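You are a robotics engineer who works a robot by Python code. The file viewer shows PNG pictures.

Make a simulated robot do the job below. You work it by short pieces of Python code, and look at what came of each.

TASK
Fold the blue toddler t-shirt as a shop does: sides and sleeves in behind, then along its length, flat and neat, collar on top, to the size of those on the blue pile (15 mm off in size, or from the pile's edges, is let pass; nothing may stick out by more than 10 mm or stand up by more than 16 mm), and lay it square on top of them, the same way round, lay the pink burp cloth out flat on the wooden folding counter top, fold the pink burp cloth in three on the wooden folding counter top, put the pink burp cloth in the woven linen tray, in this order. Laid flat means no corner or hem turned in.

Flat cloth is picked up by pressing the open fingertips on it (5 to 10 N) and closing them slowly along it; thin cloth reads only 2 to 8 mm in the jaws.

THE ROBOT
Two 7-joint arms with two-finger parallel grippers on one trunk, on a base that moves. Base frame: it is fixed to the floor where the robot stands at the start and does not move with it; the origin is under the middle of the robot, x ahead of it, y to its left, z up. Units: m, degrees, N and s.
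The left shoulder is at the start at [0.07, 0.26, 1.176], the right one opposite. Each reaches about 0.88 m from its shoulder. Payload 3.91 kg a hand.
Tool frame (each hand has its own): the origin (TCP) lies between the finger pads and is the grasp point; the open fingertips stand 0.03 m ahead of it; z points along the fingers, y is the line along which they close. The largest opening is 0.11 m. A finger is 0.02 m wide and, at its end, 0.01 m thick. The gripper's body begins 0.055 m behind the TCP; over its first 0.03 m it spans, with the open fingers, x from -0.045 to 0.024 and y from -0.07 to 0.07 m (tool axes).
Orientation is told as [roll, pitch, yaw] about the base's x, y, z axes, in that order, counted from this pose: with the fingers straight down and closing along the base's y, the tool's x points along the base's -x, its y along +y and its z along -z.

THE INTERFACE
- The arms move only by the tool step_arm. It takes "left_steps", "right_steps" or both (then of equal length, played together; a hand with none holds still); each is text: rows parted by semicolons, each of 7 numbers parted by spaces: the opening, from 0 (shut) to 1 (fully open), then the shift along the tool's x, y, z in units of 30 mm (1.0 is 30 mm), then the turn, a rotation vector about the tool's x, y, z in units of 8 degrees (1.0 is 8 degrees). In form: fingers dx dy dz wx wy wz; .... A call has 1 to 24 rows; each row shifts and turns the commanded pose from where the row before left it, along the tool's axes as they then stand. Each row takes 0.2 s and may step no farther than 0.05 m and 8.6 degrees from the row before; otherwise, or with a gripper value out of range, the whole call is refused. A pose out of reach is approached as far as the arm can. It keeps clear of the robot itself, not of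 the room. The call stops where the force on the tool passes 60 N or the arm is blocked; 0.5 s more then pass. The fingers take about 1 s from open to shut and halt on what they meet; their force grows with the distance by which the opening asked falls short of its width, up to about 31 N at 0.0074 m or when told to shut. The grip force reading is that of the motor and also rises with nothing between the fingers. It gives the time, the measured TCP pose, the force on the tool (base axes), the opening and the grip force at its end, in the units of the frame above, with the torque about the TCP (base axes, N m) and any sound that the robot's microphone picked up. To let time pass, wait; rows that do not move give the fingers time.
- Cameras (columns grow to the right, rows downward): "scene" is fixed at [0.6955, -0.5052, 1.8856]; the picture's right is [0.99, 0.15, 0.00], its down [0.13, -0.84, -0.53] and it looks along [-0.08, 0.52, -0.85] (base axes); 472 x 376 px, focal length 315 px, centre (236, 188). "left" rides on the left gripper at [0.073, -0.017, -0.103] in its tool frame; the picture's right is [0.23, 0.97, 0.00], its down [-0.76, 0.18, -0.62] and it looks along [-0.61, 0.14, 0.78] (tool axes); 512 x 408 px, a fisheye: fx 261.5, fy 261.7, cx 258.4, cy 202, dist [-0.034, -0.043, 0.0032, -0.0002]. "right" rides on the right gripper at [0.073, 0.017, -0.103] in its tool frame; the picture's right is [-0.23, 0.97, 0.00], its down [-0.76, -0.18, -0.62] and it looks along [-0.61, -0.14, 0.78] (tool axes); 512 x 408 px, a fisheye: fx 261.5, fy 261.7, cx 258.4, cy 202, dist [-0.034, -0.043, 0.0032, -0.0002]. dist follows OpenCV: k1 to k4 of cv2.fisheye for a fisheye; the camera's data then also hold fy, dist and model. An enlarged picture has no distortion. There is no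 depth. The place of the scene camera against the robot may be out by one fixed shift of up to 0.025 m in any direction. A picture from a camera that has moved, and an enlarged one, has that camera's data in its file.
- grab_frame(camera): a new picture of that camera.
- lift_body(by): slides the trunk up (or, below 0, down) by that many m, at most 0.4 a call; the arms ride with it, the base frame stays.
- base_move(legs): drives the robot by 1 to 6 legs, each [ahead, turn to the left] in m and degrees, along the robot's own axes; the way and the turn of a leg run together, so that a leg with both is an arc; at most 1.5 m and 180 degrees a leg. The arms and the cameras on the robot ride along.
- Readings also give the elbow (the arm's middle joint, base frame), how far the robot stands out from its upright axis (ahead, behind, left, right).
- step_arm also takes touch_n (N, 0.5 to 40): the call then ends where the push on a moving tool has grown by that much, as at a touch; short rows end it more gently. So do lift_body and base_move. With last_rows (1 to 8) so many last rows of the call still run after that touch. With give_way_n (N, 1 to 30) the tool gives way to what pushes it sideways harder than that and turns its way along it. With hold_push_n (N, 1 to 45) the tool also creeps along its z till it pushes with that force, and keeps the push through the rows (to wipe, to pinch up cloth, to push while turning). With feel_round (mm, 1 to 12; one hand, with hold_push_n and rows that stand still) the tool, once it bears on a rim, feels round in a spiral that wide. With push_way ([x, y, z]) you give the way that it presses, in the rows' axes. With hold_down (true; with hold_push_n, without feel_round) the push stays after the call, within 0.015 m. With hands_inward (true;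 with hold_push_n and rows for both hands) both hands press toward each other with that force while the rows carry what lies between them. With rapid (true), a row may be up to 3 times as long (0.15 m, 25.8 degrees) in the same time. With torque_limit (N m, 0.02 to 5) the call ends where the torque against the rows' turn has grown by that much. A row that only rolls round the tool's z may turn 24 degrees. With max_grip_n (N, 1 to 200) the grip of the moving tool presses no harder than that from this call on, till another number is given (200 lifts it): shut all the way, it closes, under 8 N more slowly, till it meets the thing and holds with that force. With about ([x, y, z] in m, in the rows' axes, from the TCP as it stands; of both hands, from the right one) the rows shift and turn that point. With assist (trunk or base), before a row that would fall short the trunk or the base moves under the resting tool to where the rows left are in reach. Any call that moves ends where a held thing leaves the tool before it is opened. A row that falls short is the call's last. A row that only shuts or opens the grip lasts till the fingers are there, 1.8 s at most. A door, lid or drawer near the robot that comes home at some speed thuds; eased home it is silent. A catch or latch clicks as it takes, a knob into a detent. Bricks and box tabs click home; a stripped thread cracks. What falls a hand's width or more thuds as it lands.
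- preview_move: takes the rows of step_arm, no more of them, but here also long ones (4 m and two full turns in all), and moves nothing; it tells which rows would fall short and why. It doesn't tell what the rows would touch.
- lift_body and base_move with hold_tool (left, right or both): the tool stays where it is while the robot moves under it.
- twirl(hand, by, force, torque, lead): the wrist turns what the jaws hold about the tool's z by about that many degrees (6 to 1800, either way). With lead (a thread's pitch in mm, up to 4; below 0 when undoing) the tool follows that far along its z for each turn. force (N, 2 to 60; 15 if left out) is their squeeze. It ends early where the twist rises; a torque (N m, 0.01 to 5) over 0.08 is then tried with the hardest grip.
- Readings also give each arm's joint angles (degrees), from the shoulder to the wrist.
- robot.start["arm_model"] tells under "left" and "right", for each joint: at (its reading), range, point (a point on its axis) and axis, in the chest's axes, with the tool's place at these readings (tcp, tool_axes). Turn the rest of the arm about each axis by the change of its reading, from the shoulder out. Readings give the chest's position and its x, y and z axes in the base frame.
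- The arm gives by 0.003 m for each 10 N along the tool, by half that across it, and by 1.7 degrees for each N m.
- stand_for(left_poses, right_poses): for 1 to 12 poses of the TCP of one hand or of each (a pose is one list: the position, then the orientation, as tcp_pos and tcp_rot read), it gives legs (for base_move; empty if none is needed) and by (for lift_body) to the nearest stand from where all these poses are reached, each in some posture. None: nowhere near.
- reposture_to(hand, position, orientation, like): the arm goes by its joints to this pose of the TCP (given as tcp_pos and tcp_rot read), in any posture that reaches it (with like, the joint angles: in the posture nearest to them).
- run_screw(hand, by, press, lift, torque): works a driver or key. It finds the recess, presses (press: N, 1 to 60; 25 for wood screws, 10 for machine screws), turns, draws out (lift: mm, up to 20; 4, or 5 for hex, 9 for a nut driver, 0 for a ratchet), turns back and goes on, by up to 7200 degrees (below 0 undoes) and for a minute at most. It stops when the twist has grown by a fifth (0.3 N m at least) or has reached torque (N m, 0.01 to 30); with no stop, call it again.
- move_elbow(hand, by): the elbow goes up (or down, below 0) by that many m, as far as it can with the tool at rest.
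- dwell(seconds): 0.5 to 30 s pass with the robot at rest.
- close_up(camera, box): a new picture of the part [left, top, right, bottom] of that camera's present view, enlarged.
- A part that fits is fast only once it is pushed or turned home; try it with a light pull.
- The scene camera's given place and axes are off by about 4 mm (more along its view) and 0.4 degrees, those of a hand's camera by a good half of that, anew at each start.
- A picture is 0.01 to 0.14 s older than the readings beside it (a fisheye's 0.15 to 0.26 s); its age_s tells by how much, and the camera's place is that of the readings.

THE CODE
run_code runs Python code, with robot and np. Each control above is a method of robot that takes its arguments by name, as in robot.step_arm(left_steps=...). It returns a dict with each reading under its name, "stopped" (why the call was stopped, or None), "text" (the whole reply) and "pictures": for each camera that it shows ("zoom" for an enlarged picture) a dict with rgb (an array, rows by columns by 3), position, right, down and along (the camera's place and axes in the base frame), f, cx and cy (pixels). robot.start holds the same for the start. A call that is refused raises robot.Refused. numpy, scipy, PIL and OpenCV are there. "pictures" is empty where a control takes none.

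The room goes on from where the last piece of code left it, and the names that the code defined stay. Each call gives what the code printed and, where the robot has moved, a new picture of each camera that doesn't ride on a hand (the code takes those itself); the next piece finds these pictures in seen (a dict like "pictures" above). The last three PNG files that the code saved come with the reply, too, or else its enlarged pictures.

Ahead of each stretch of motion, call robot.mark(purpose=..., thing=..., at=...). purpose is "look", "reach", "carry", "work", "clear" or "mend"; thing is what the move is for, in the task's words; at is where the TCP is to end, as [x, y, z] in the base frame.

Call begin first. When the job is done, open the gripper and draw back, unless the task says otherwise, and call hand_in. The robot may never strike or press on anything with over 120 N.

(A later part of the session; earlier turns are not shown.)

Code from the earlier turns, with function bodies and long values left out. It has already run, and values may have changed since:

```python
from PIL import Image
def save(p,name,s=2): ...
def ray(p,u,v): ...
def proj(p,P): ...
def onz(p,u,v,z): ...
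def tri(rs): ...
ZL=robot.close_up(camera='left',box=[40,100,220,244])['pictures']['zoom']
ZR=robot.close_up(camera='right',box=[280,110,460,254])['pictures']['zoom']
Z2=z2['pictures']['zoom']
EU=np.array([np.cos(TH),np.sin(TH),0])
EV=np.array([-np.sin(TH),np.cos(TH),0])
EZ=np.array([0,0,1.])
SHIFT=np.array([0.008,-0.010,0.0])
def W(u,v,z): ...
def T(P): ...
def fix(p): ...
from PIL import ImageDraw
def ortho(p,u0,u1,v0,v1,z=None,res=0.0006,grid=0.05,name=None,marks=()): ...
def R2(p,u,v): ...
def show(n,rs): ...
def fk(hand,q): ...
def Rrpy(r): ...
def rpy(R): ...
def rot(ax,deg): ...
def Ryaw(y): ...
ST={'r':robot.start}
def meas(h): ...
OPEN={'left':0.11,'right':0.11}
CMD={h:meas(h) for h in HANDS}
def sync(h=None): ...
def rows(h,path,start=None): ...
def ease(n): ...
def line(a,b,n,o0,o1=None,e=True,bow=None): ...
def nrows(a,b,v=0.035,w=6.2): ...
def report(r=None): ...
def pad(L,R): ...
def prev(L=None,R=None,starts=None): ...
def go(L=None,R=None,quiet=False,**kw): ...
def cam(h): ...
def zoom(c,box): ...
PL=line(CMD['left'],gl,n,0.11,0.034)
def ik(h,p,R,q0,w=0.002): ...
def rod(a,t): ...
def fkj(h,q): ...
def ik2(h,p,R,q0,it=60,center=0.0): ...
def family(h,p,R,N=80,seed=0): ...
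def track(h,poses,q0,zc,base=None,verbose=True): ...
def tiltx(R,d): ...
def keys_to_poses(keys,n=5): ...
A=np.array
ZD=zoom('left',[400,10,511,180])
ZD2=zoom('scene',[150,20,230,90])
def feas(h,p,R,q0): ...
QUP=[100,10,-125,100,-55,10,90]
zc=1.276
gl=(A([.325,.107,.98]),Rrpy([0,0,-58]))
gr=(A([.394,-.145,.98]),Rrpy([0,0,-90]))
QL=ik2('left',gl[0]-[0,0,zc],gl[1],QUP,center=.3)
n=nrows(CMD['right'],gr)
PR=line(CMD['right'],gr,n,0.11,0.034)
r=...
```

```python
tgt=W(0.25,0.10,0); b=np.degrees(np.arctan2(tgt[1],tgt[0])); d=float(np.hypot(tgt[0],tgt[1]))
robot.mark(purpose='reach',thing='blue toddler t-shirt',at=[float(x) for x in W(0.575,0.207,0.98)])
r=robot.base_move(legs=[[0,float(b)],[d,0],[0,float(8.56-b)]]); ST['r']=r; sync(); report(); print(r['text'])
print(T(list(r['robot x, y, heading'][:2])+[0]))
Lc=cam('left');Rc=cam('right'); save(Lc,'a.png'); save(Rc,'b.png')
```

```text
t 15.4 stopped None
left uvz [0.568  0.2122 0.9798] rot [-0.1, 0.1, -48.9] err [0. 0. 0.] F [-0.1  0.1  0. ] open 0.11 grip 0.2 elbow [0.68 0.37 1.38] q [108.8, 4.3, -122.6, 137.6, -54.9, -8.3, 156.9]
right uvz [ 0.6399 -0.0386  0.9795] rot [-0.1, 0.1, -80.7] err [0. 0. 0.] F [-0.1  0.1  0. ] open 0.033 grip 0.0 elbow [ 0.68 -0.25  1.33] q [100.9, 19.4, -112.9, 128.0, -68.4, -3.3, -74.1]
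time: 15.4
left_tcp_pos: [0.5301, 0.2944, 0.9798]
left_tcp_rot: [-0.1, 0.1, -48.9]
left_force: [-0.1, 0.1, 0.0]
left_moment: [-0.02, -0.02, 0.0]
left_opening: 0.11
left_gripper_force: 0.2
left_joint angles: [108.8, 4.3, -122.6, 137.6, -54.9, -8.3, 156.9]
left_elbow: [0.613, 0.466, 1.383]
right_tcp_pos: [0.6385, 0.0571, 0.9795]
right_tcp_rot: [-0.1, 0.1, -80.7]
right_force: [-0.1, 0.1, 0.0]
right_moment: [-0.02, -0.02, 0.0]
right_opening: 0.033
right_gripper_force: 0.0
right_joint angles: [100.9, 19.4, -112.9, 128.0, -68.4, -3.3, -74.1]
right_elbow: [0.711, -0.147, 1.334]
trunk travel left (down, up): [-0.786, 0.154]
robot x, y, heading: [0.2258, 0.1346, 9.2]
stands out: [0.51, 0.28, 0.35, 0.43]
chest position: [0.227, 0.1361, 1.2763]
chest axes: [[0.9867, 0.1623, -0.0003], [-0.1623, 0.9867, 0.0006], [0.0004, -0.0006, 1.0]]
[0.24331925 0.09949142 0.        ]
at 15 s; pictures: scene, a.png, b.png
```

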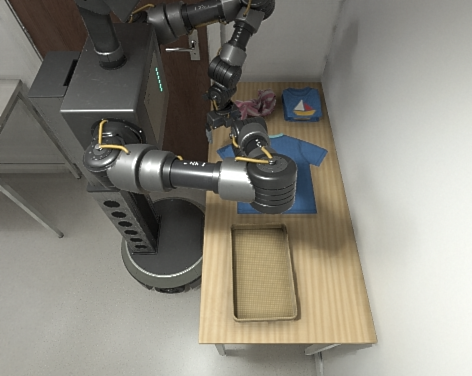

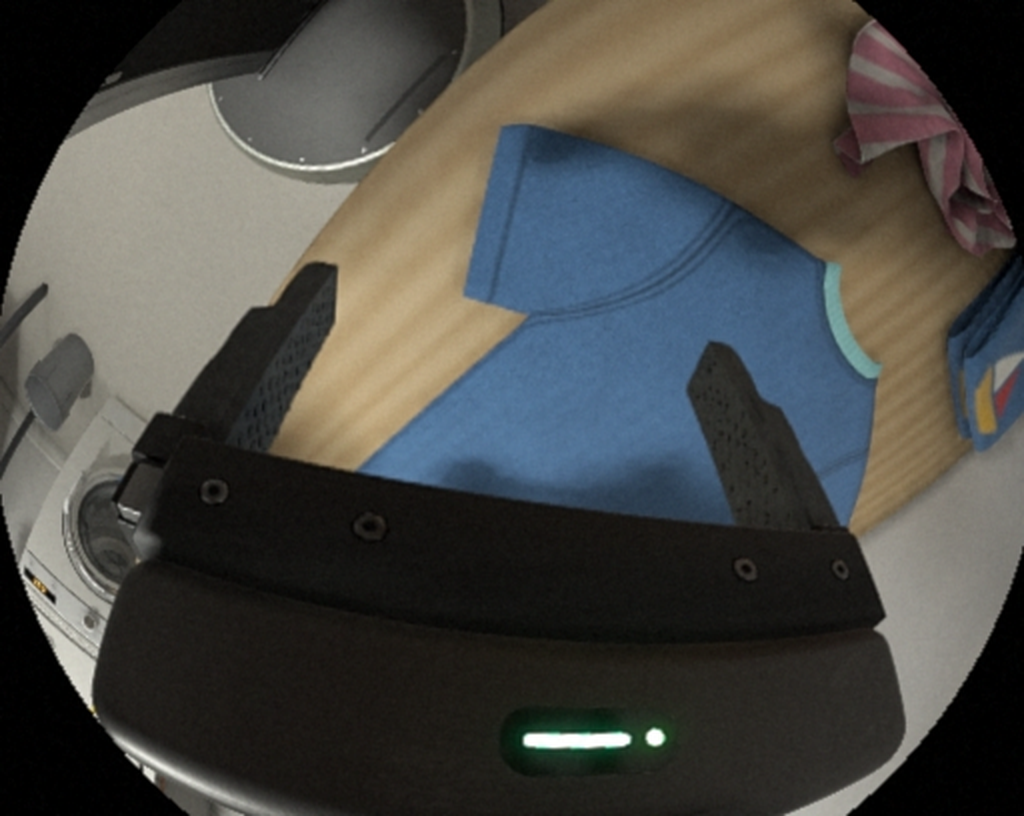

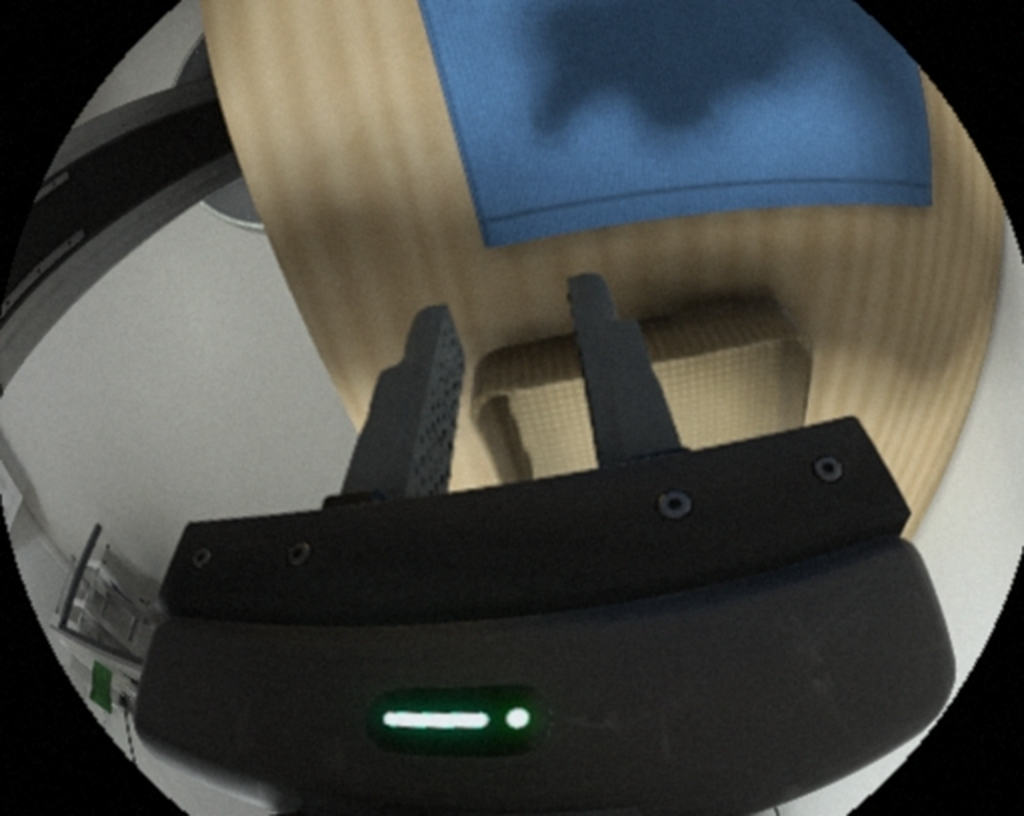

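```python
ortho(Lc,0.48,0.88,0.05,0.40,z=0.821,res=0.0005,grid=0.02,name='a.png')
ortho(Rc,0.56,0.96,-0.12,0.15,z=0.821,res=0.0005,grid=0.02,name='b.png')
Zc=zoom('left',[215,45,305,170]); save(Zc,'c.png')
show('hem',[R2(Rc,486,247),R2(ZL,250,481),R2(ZR,51,651),ray(fix(Z2),118,309)])
show('cuff low',[R2(Lc,465,296),R2(ZL,619,448),ray(fix(Z2),90,162)])
show('hem far',[R2(Rc,932,205),ray(fix(Z2),367,309)])
```

```text
hem [ 0.6221 -0.062   0.821 ] [0.0045 0.0041 0.002  0.0027]
cuff low [0.5877 0.1535 0.8231] [0.0014 0.0014 0.0002]
hem far [ 0.9262 -0.0628  0.8169] [0.001 0.001]
at 15 s; pictures: a.png, b.png, c.png
```

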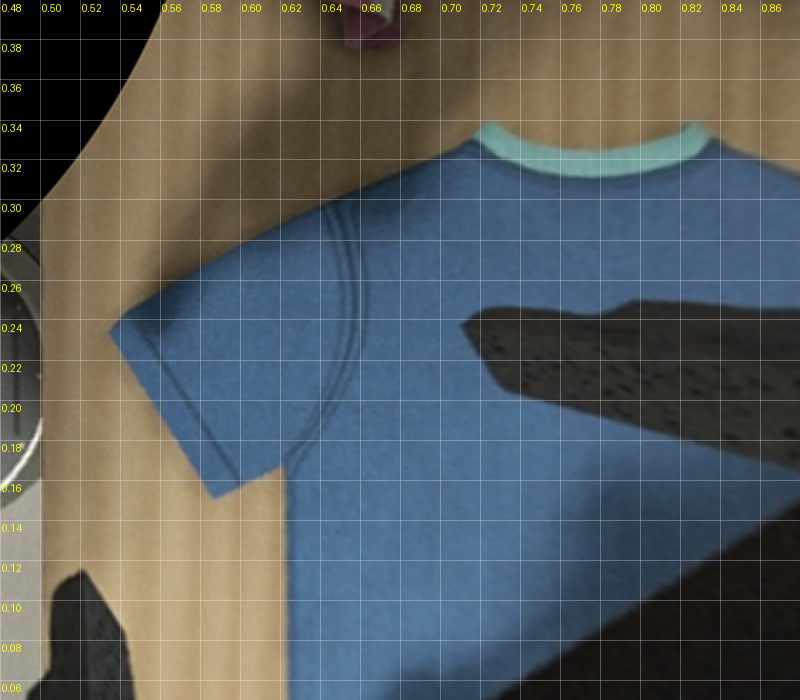

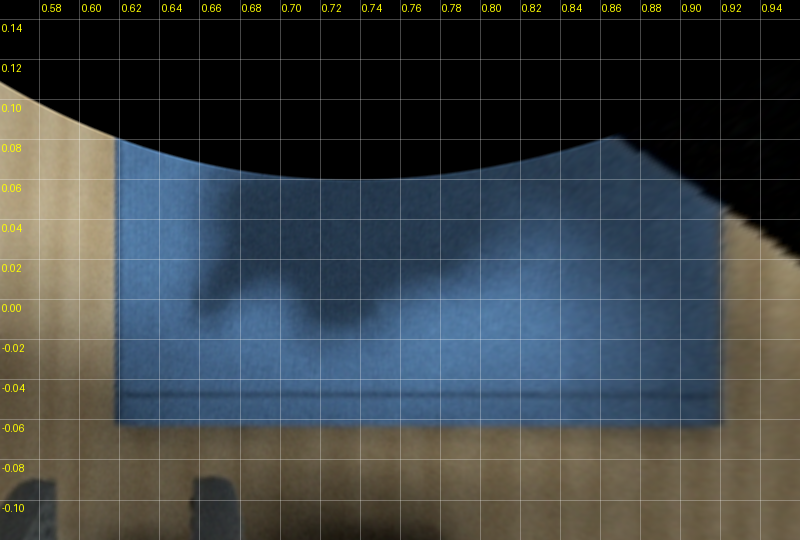

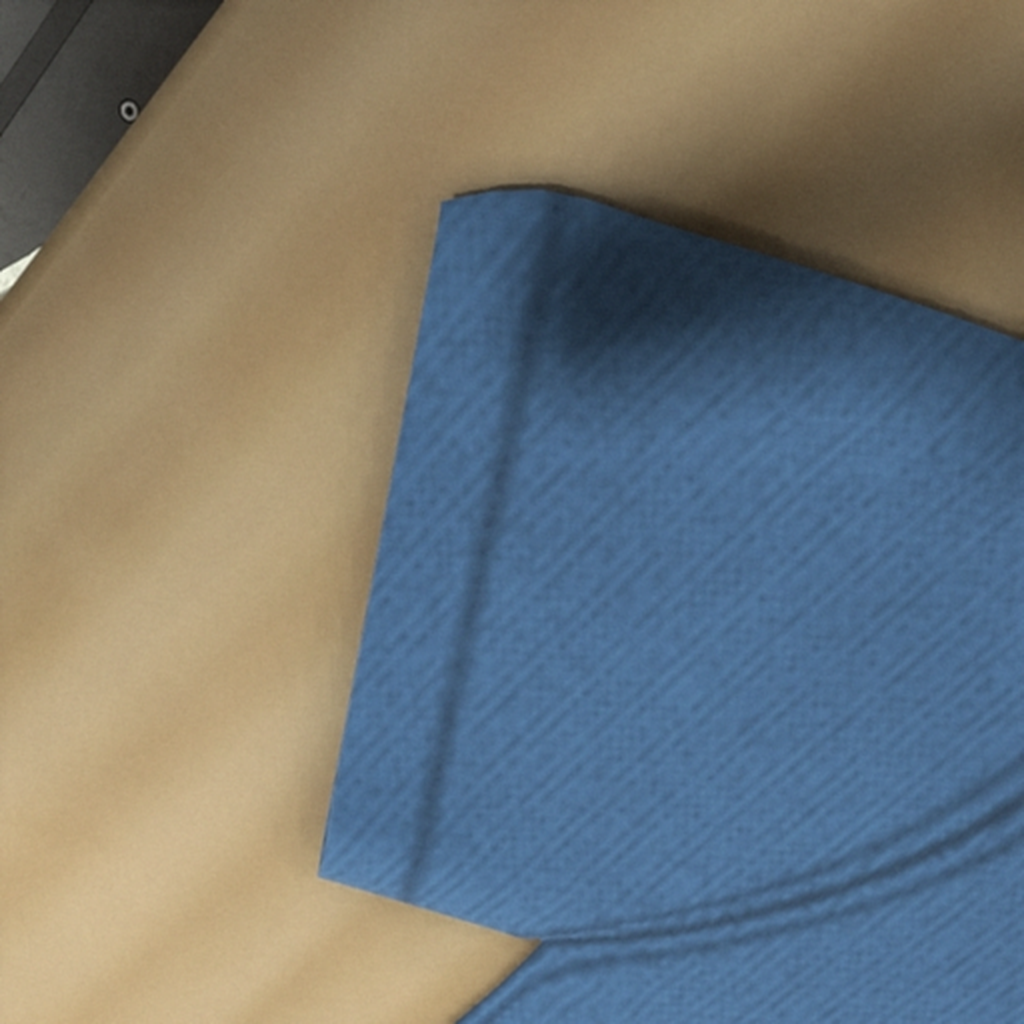

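```python
def overlay(p,h,name,s=2):
    P,R=meas(h); o=ST['r'][h+'_opening']/2
    I=Image.fromarray(p['rgb']).resize((p['rgb'].shape[1]*s,p['rgb'].shape[0]*s),Image.LANCZOS); d=ImageDraw.Draw(I)
    for sg in(-1,1):
        c=[(0.01,sg*o,-0.02),(0.01,sg*o,0.03),(-0.01,sg*o,0.03),(-0.01,sg*o,-0.02)]
        px=proj(p,A([P+R@A(x) for x in c]))*s; d.line([tuple(x) for x in px],fill=(255,0,0))
        c=[(0.01,sg*o,0.03),(0.01,sg*(o+.01),0.03),(0.01,sg*(o+.01),0.0)]
        px=proj(p,A([P+R@A(x) for x in c]))*s; d.line([tuple(x) for x in px],fill=(255,255,0))
    I.save(name)
Zr=zoom('right',[185,115,335,235]); overlay(Zr,'right','a.png')
Zl=zoom('left',[130,110,400,240]); overlay(Zl,'left','b.png')
```

```text
at 15 s; pictures: a.png, b.png
```

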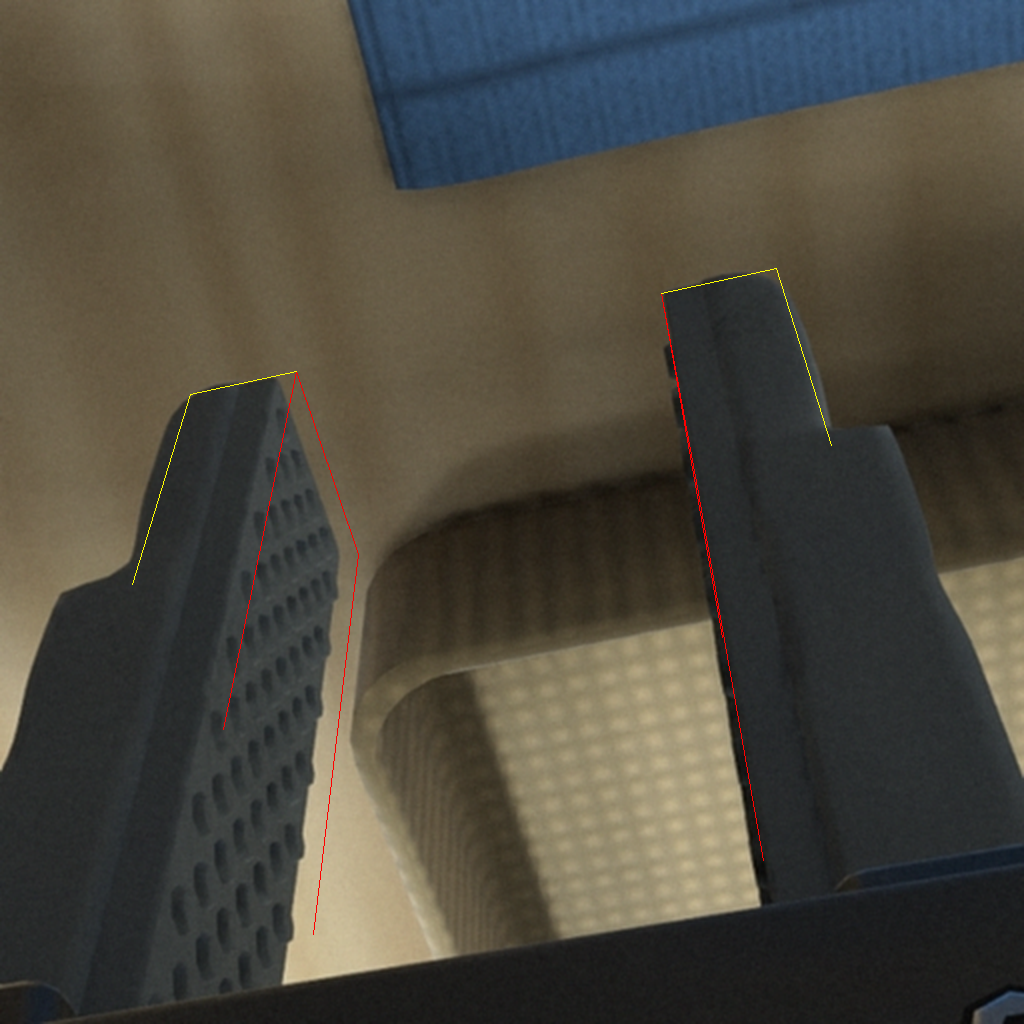

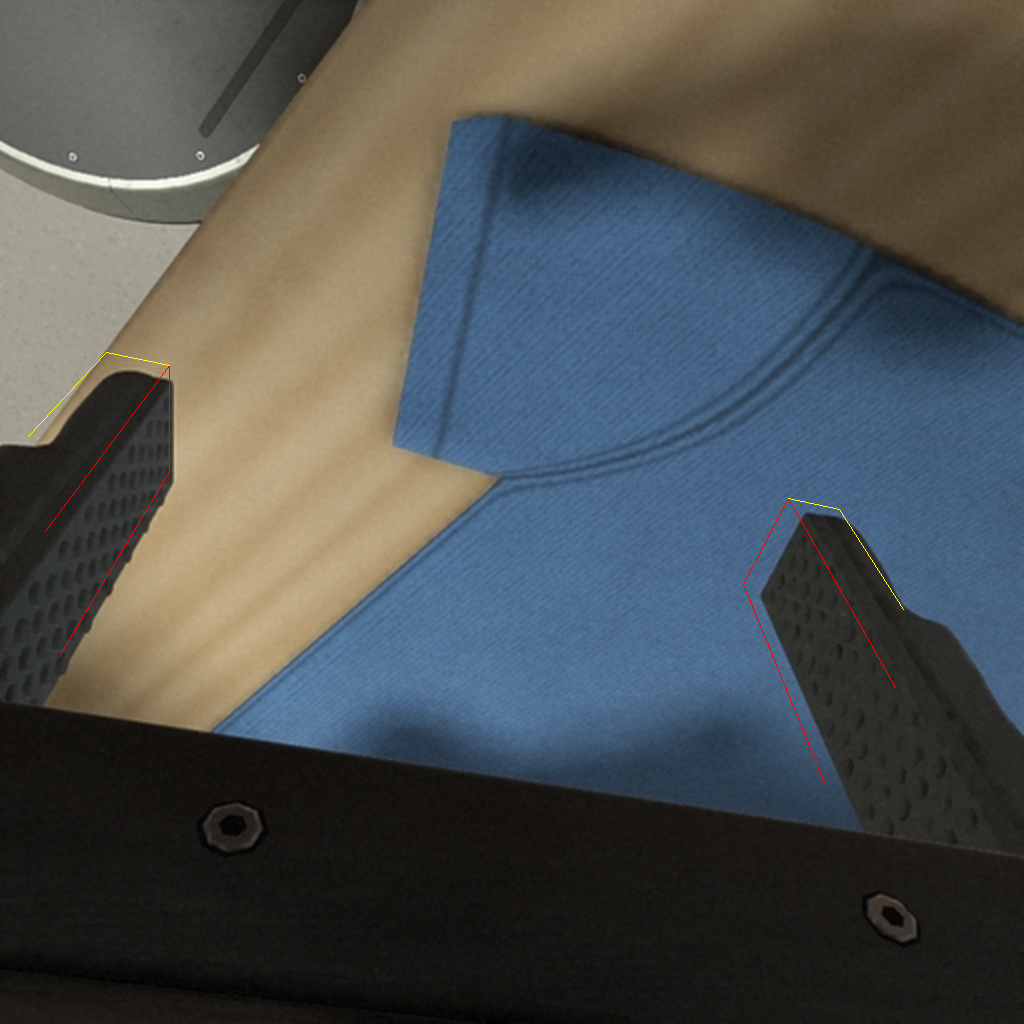

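```python
SHIFT=SHIFT-0.0025*EU-0.0015*EV
CORR={'left':(-0.0017,-0.0024),'right':(0.0009,-0.0002)}
def _c(p,h):
    p=dict(p)
    if h in CORR: p['position']=A(p['position'])+CORR[h][0]*A(p['right'])+CORR[h][1]*A(p['down'])
    return p
def cam(h): return _c(robot.grab_frame(camera=h)['pictures'][h],h)
def zoom(c,box): return _c(robot.close_up(camera=c,box=[int(x) for x in box])['pictures']['zoom'],c)
def mark(purpose,thing,p): robot.mark(purpose=purpose,thing=thing,at=[round(float(x),4) for x in p])
SH='blue toddler t-shirt'
OPEN['left']=0.11; OPEN['right']=0.034
gl=(W(0.5697,0.2143,0.858),Ryaw(-57.5)); gr=(W(0.6415,-0.05,0.858),Ryaw(-90))
mark('reach',SH,gl[0])
PL=line(CMD['left'],gl,6,0.11,0.034); PR=line(CMD['right'],gr,6,0.034)
PL=[(p,R,o) for (p,R,_),o in zip(PL,[0.09,0.07,0.05,0.034,0.034,0.034])]
prev(PL,PR)
go(PL,PR)
def still(h,n,o=None): return [(CMD[h][0],CMD[h][1],OPEN[h] if o is None else o)]*n
r=go(still('left',3),still('right',3),hold_push_n=7); print(r['text'])
Zl=zoom('left',[185,115,335,235]);Zr=zoom('right',[185,115,335,235]); save(Zl,'a.png'); save(Zr,'b.png')
```

```text
every row is in reach
t 17.1 stopped None
left uvz [0.5705 0.2149 0.8577] rot [-0.1, 0.2, -48.9] err [ 0.8  0.6 -0.3] F [-0.1 -0.1  0.1] open 0.034 grip 0.1 elbow [0.69 0.38 1.24] q [86.5, 6.4, -125.8, 124.1, -60.6, -22.1, 144.6]
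right uvz [ 0.6422 -0.0494  0.8581] rot [-0.2, 0.0, -81.2] err [0.7 0.6 0.1] F [ 0.1 -0.   0.3] open 0.033 grip 0.0 elbow [ 0.68 -0.26  1.23] q [85.0, 19.7, -119.5, 115.9, -63.3, -17.2, -86.2]
t 18.2 stopped None
left uvz [0.5698 0.2145 0.8529] rot [-0.1, 0.1, -48.9] err [ 0.1  0.2 -5.1] F [0.3 0.3 3.5] open 0.034 grip 0.1 elbow [0.69 0.39 1.23] q [85.9, 6.4, -126.1, 123.5, -60.4, -22.6, 144.1]
right uvz [ 0.6418 -0.0496  0.8528] rot [0.0, 0.0, -81.2] err [ 0.3  0.4 -5.2] F [ 0.1 -0.5  3. ] open 0.033 grip 0.1 elbow [ 0.68 -0.25  1.23] q [84.3, 19.6, -119.7, 115.3, -63.0, -17.8, -86.7]
time: 18.2
left_tcp_pos: [0.5315, 0.2969, 0.8529]
left_tcp_rot: [-0.1, 0.1, -48.9]
left_force: [0.3, 0.3, 3.5]
left_mean force: [0.09, 0.12, 1.41]
left_moment: [0.04, -0.01, 0.0]
left_opening: 0.034
left_gripper_force: 0.1
left_joint angles: [85.9, 6.4, -126.1, 123.5, -60.4, -22.6, 144.1]
left_elbow: [0.622, 0.483, 1.232]
right_tcp_pos: [0.642, 0.0465, 0.8528]
right_tcp_rot: [0.0, 0.0, -81.2]
right_force: [0.2, -0.5, 3.0]
right_mean force: [0.29, -0.01, 1.07]
right_moment: [0.0, -0.02, -0.02]
right_opening: 0.033
right_gripper_force: 0.1
right_joint angles: [84.3, 19.6, -119.7, 115.3, -63.0, -17.8, -86.7]
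right_elbow: [0.712, -0.15, 1.226]
left joints allow a turn about the tool's z of: [320.0, -30.0]
right joints allow a turn about the tool's z of: [260.0, -90.0]
trunk travel left (down, up): [-0.786, 0.154]
robot x, y, heading: [0.2258, 0.1346, 9.2]
stands out: [0.52, 0.28, 0.36, 0.43]
chest position: [0.2264, 0.1367, 1.2776]
chest axes: [[0.9867, 0.1624, 0.0002], [-0.1624, 0.9867, 0.0], [-0.0002, -0.0001, 1.0]]
at 18 s; pictures: scene, a.png, b.png
```

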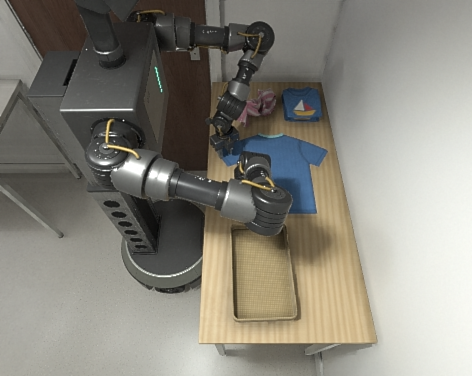

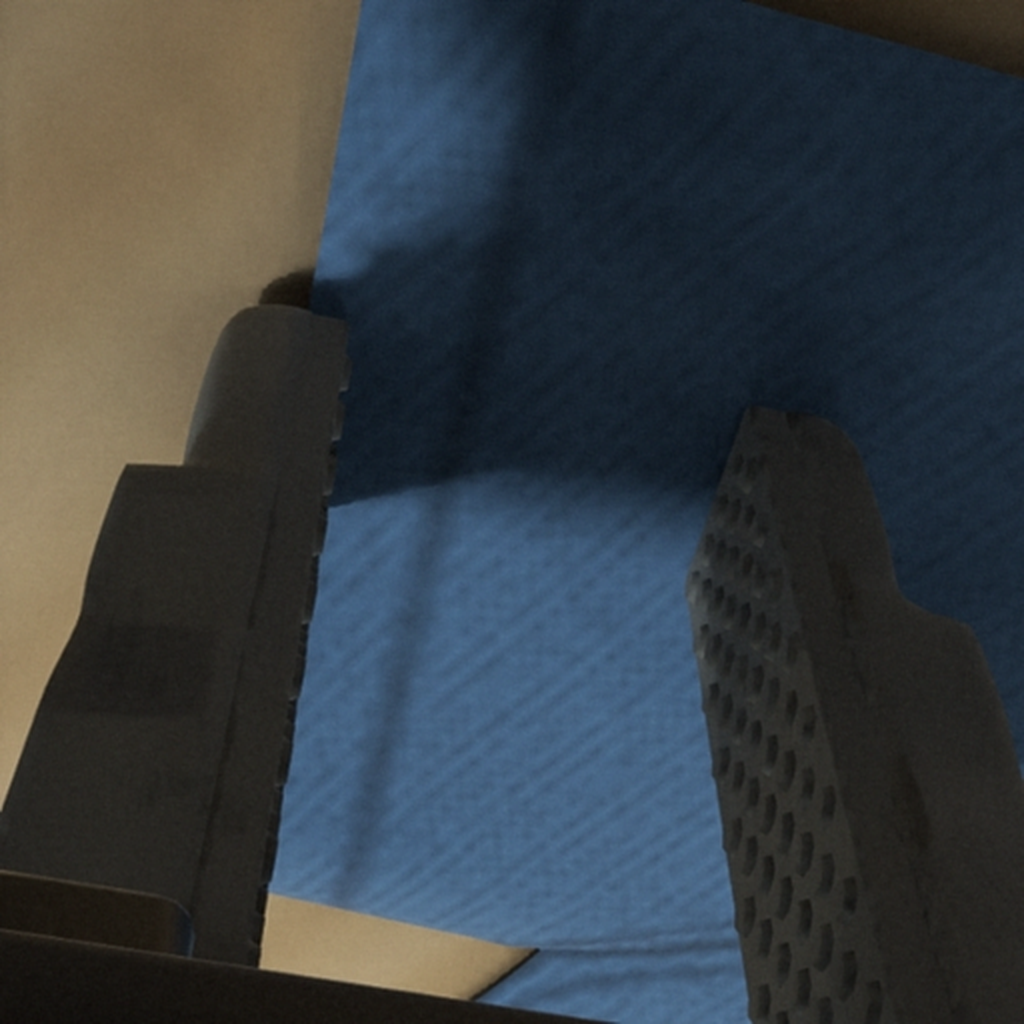

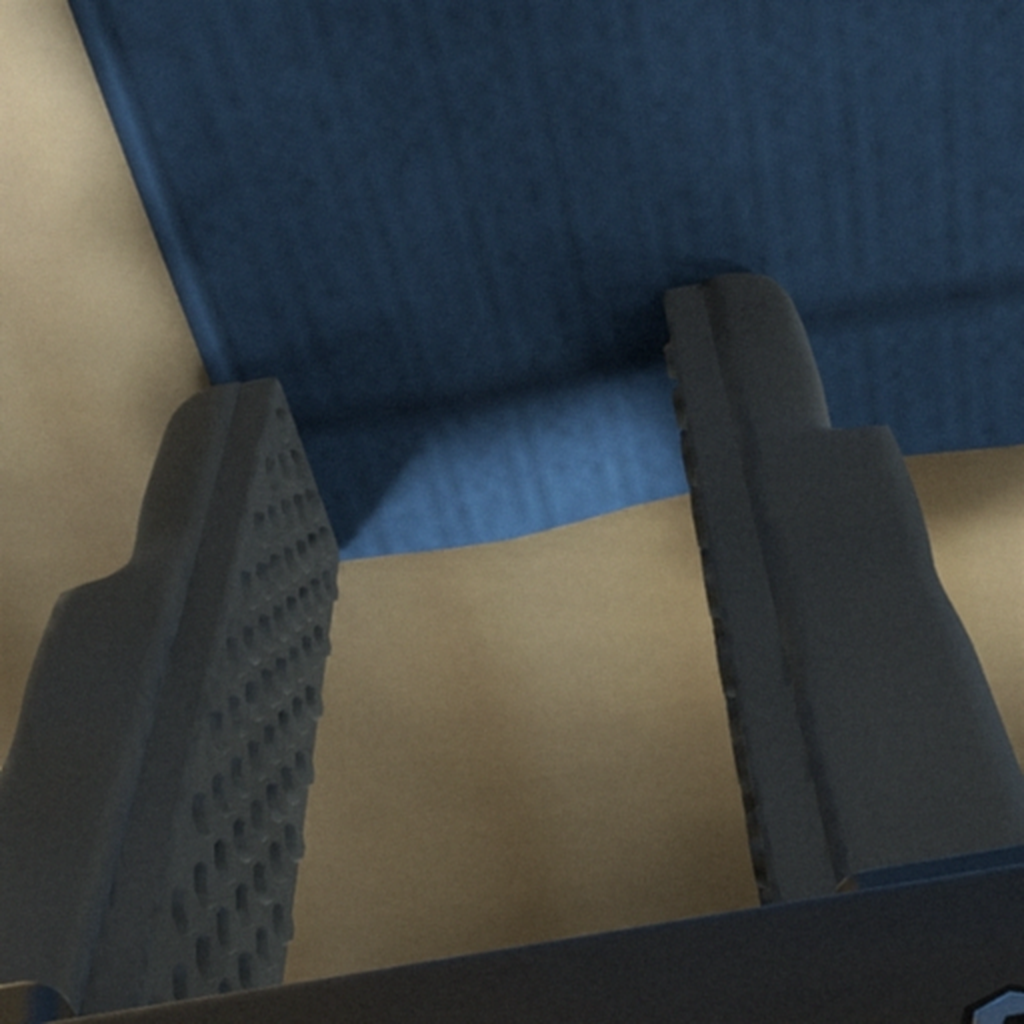

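```python
sync()
CMD['left']=(CMD['left'][0],Ryaw(-57.5)); CMD['right']=(CMD['right'][0],Ryaw(-90))
def closing(h,o0,shift=(0,0,0),wait=3,step=0.0045,tail=2):
    p,R=CMD[h]; n=int(np.ceil(o0/step)); out=[(p,R,o0)]*wait
    for i in range(1,n+1): out.append((p+A(shift)*i/n,R,o0*(1-i/n)))
    return out+[out[-1]]*tail
mark('work',SH,CMD['left'][0])
r=go(closing('left',0.034,0.008*EV),closing('right',0.034,-0.002*EU),hold_push_n=7)
Zl=zoom('left',[170,95,350,245]);Zr=zoom('right',[170,95,350,245]); save(Zl,'a.png'); save(Zr,'b.png')
```

```text
t 23.1 stopped None
left uvz [0.5693 0.2211 0.8526] rot [0.3, -0.2, -49.0] err [-0.5 -1.3 -0.3] F [-0.1 -1.3  9.5] open 0.0036 grip 31.4 elbow [0.69 0.39 1.23] q [85.7, 7.5, -126.3, 124.3, -60.5, -23.8, 143.7]
right uvz [ 0.6402 -0.049   0.8526] rot [0.2, -0.2, -81.3] err [ 0.5  0.5 -0.2] F [ 0.3 -0.3  5.4] open 0.0038 grip 31.0 elbow [ 0.68 -0.25  1.23] q [84.2, 19.4, -119.6, 115.6, -63.4, -18.3, -86.0]
at 23 s; pictures: scene, a.png, b.png
```

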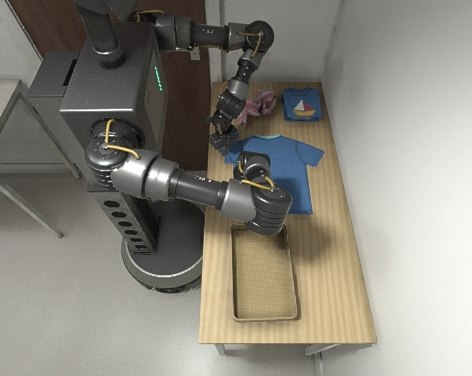

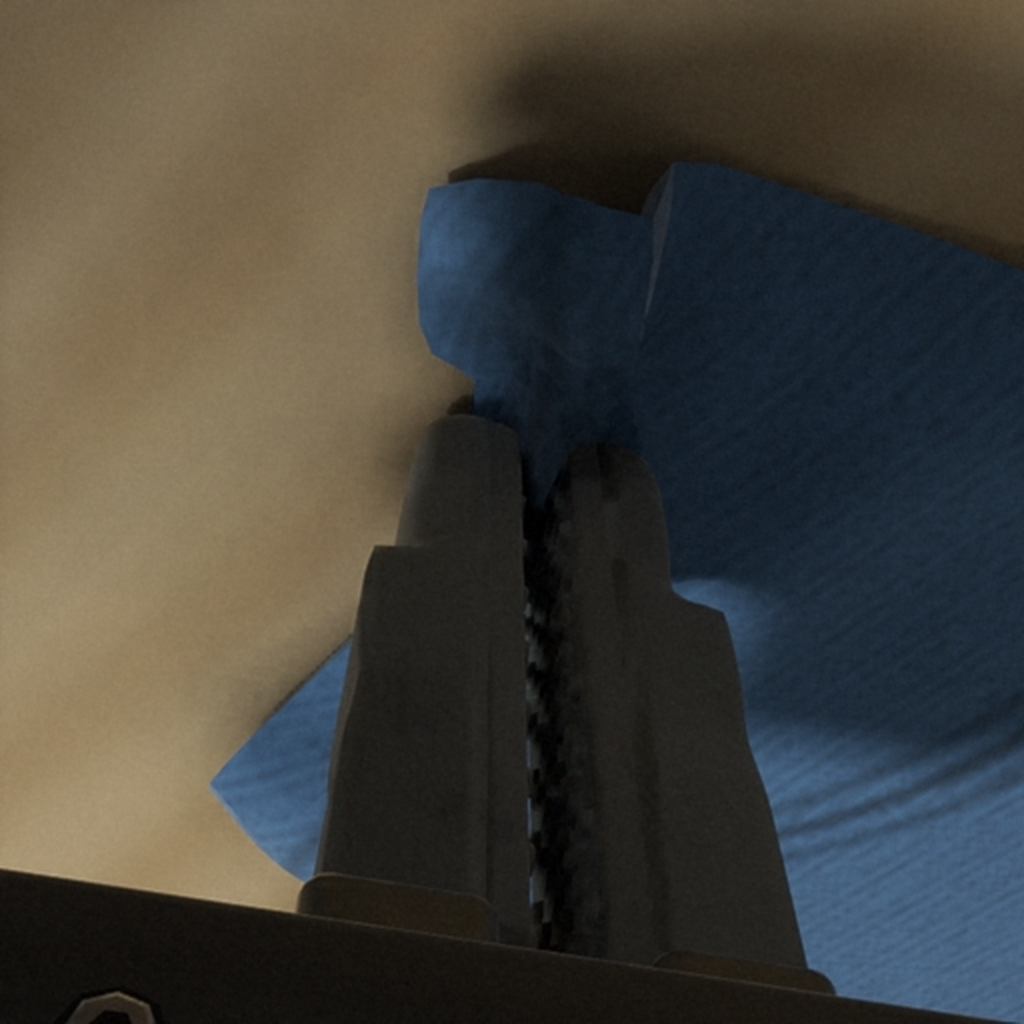

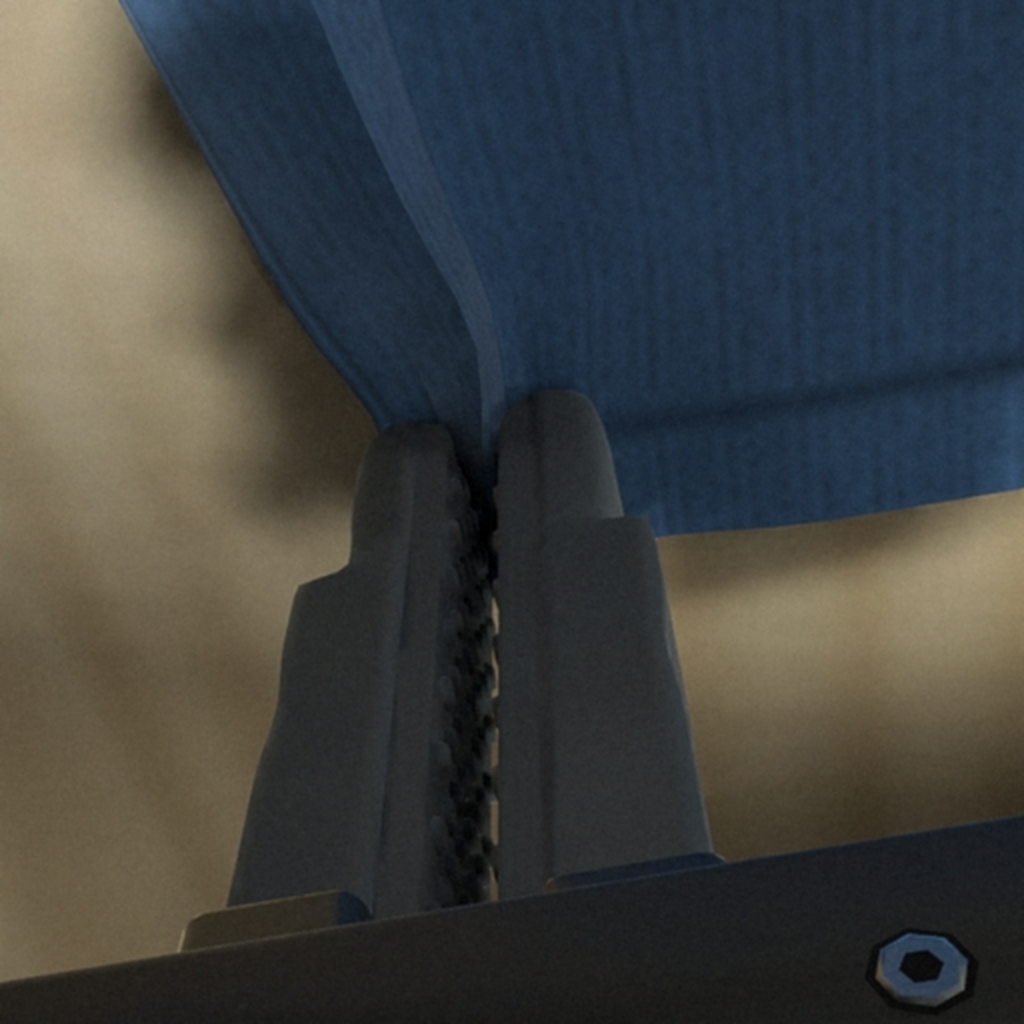

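```python
sync(); CMD['left']=(CMD['left'][0],Ryaw(-57.5)); CMD['right']=(CMD['right'][0],Ryaw(-90))
def dragpath(h,d,lift,n):
    p,R=CMD[h]; out=[]
    for i,s in enumerate(ease(n)):
        out.append((p+A(d)*s+EZ*lift*min(1,(i+1)/2),R,0.0))
    return out
PL=dragpath('left',-0.055*EU,0.012,7); PR=dragpath('right',-0.055*EU,0.008,7)
r=prev(PL,PR)
if 'every row' in r['text']:
    mark('work',SH,PL[-1][0]); go(PL,PR)
    Lc=cam('left');Rc=cam('right');Zs=zoom('scene',[195,115,345,235])
    ortho(Zs,0.44,1.04,-0.1,0.42,name='a.png'); save(Lc,'b.png');save(Rc,'c.png')
```

```text
every row is in reach
t 25.0 stopped None
left uvz [0.5144 0.2222 0.8621] rot [0.3, 0.0, -49.0] err [ 0.1  1.1 -2.5] F [ 0.3 -0.2 -0.1] open 0.0036 grip 31.3 elbow [0.69 0.35 1.22] q [84.3, 1.7, -127.6, 133.8, -65.0, -29.7, 159.1]
right uvz [ 0.5849 -0.0498  0.8582] rot [0.1, -0.1, -81.3] err [-0.3 -0.8 -2.4] F [0.1 0.2 0.3] open 0.0036 grip 31.1 elbow [ 0.68 -0.24  1.22] q [82.9, 17.7, -120.6, 126.1, -66.6, -24.3, -74.2]
at 25 s; pictures: scene, a.png, b.png, c.png
```

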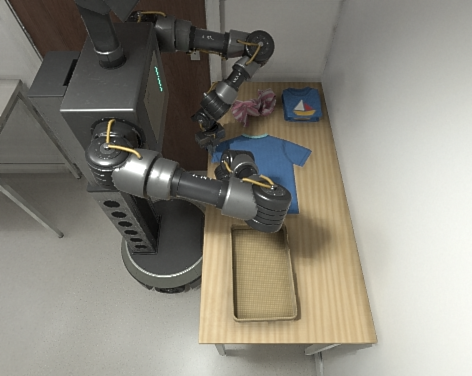

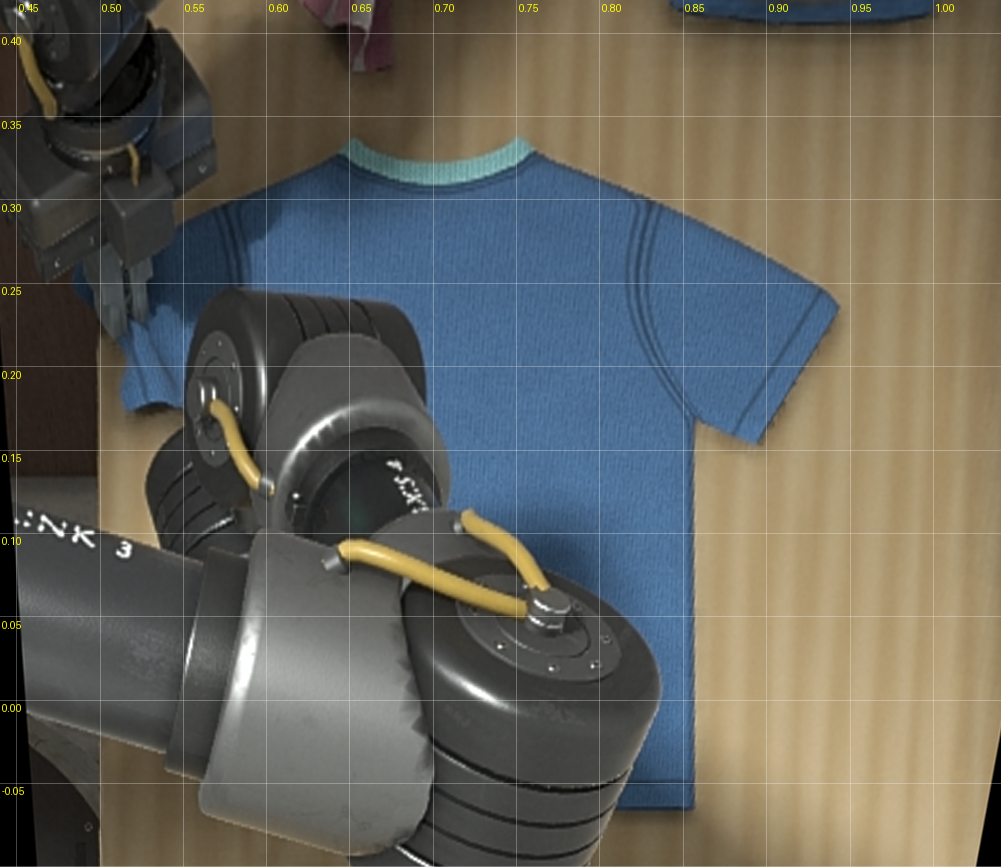

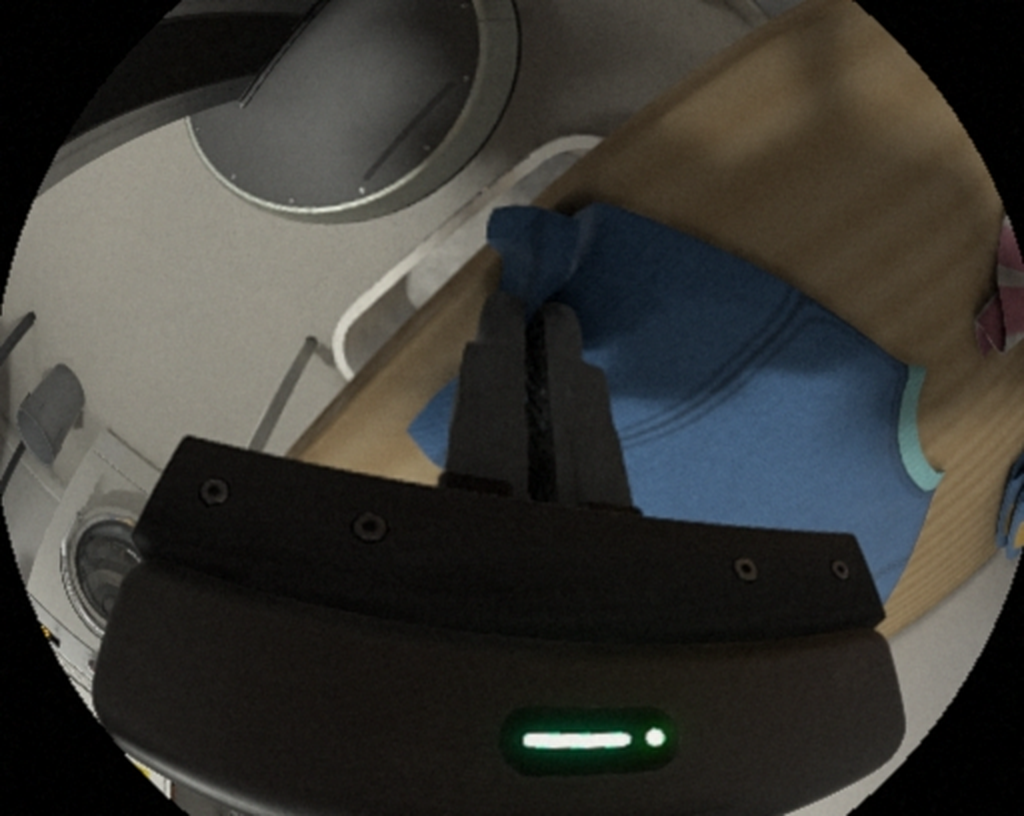

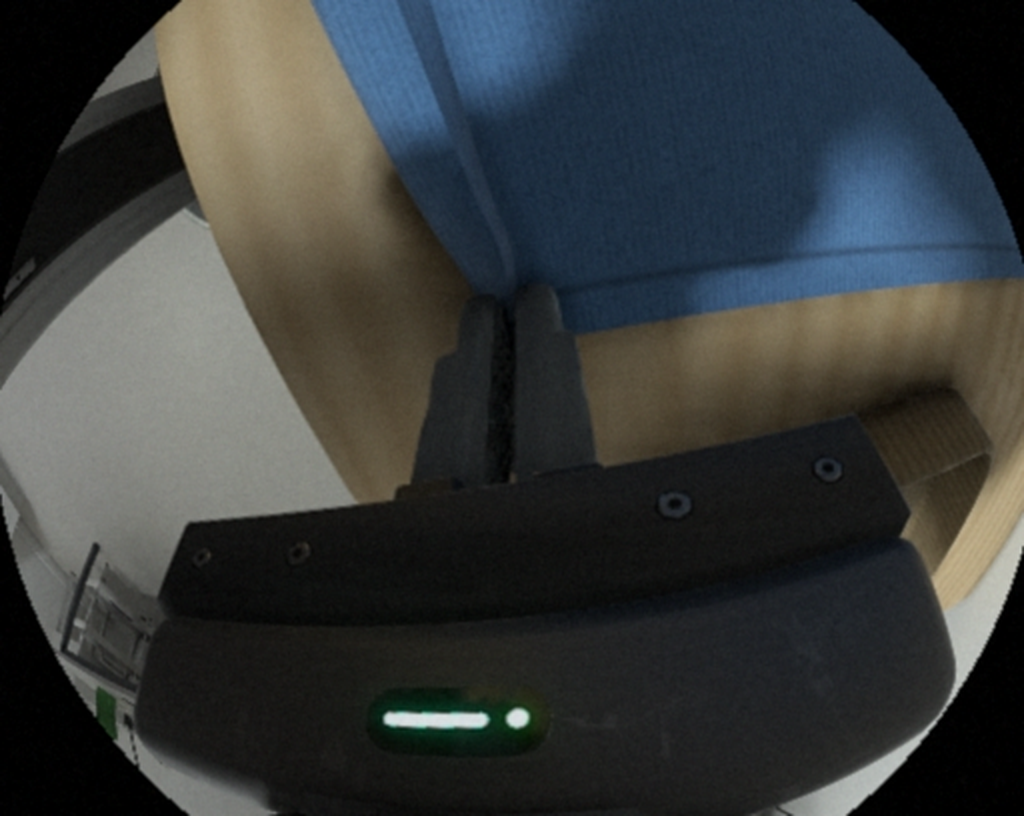

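```python
sync(); CMD['left']=(CMD['left'][0],Ryaw(-57.5)); CMD['right']=(CMD['right'][0],Ryaw(-90))
def tip(pose): return pose[0]+0.03*pose[1][:,2]
def arc(h,end_tip,height,axis,sgn,tilt,n,o=0.0,start=None):
    # fingertips go over a half ellipse; the pinch turns with the flap about 'axis'
    p,R=start or CMD[h]; t0=tip((p,R)); out=[]
    xs=np.sign(R[:,0]@axis)
    for s in ease(n):
        ph=np.pi*s; k=(1-np.cos(ph))/2
        t=t0+(end_tip-t0)*k+EZ*height*np.sin(ph)
        Q=rot(axis,sgn*180*s)@R@rot([1,0,0],-sgn*xs*(180-tilt)*s)
        out.append((t-0.03*Q[:,2],Q,o))
    return out
PL=arc('left',W(0.7275,0.2225,0.838),0.080,EV,1,28,20); PR=arc('right',W(0.656,-0.0498,0.835),0.022,EV,1,33,20)
print(max(np.abs(A([[float(x) for x in r.split()] for r in rows('left',PL).split(';')])[:,4:]).max(0)))
print(T(PL[-1][1][:,2]),T(PL[-1][1][:,0]),T(PR[-1][1][:,2]))
r=prev(PL,PR)
```

```text
0.7882
[-0.3959483   0.25224689 -0.88294759] [ 5.37299608e-01  8.43391446e-01 -1.72808734e-16] [-5.44639035e-01  5.99139217e-18 -8.38670568e-01]
every row is in reach
at 25 s; pictures: scene
```

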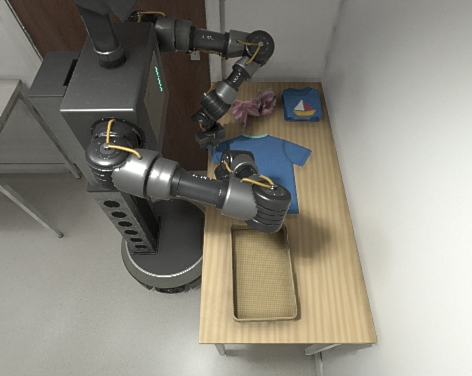

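```python
mark('work',SH,PL[-1][0])
go(PL[:13],PR[:13])
Lc=cam('left');Rc=cam('right');Zs=zoom('scene',[195,115,345,235])
ortho(Zs,0.44,1.04,-0.1,0.42,name='a.png'); save(Lc,'b.png');save(Rc,'c.png')
```

```text
t 28.1 stopped None
left uvz [0.6898 0.2071 0.9269] rot [-23.9, 26.1, -101.5] err [0.4 0.2 0. ] F [ 0.2  0.3 -0.4] open 0.0035 grip 30.7 elbow [0.66 0.23 1.31] q [99.9, -18.2, -139.4, 82.2, -71.3, 33.9, 74.1]
right uvz [ 0.6527 -0.049   0.8794] rot [-22.7, 0.0, -81.4] err [0.2 0.8 0.2] F [-0.   0.4 -0.1] open 0.0036 grip 30.9 elbow [ 0.68 -0.25  1.24] q [86.7, 18.6, -116.7, 99.3, -66.8, 14.9, -99.9]
at 28 s; pictures: scene, a.png, b.png, c.png
```

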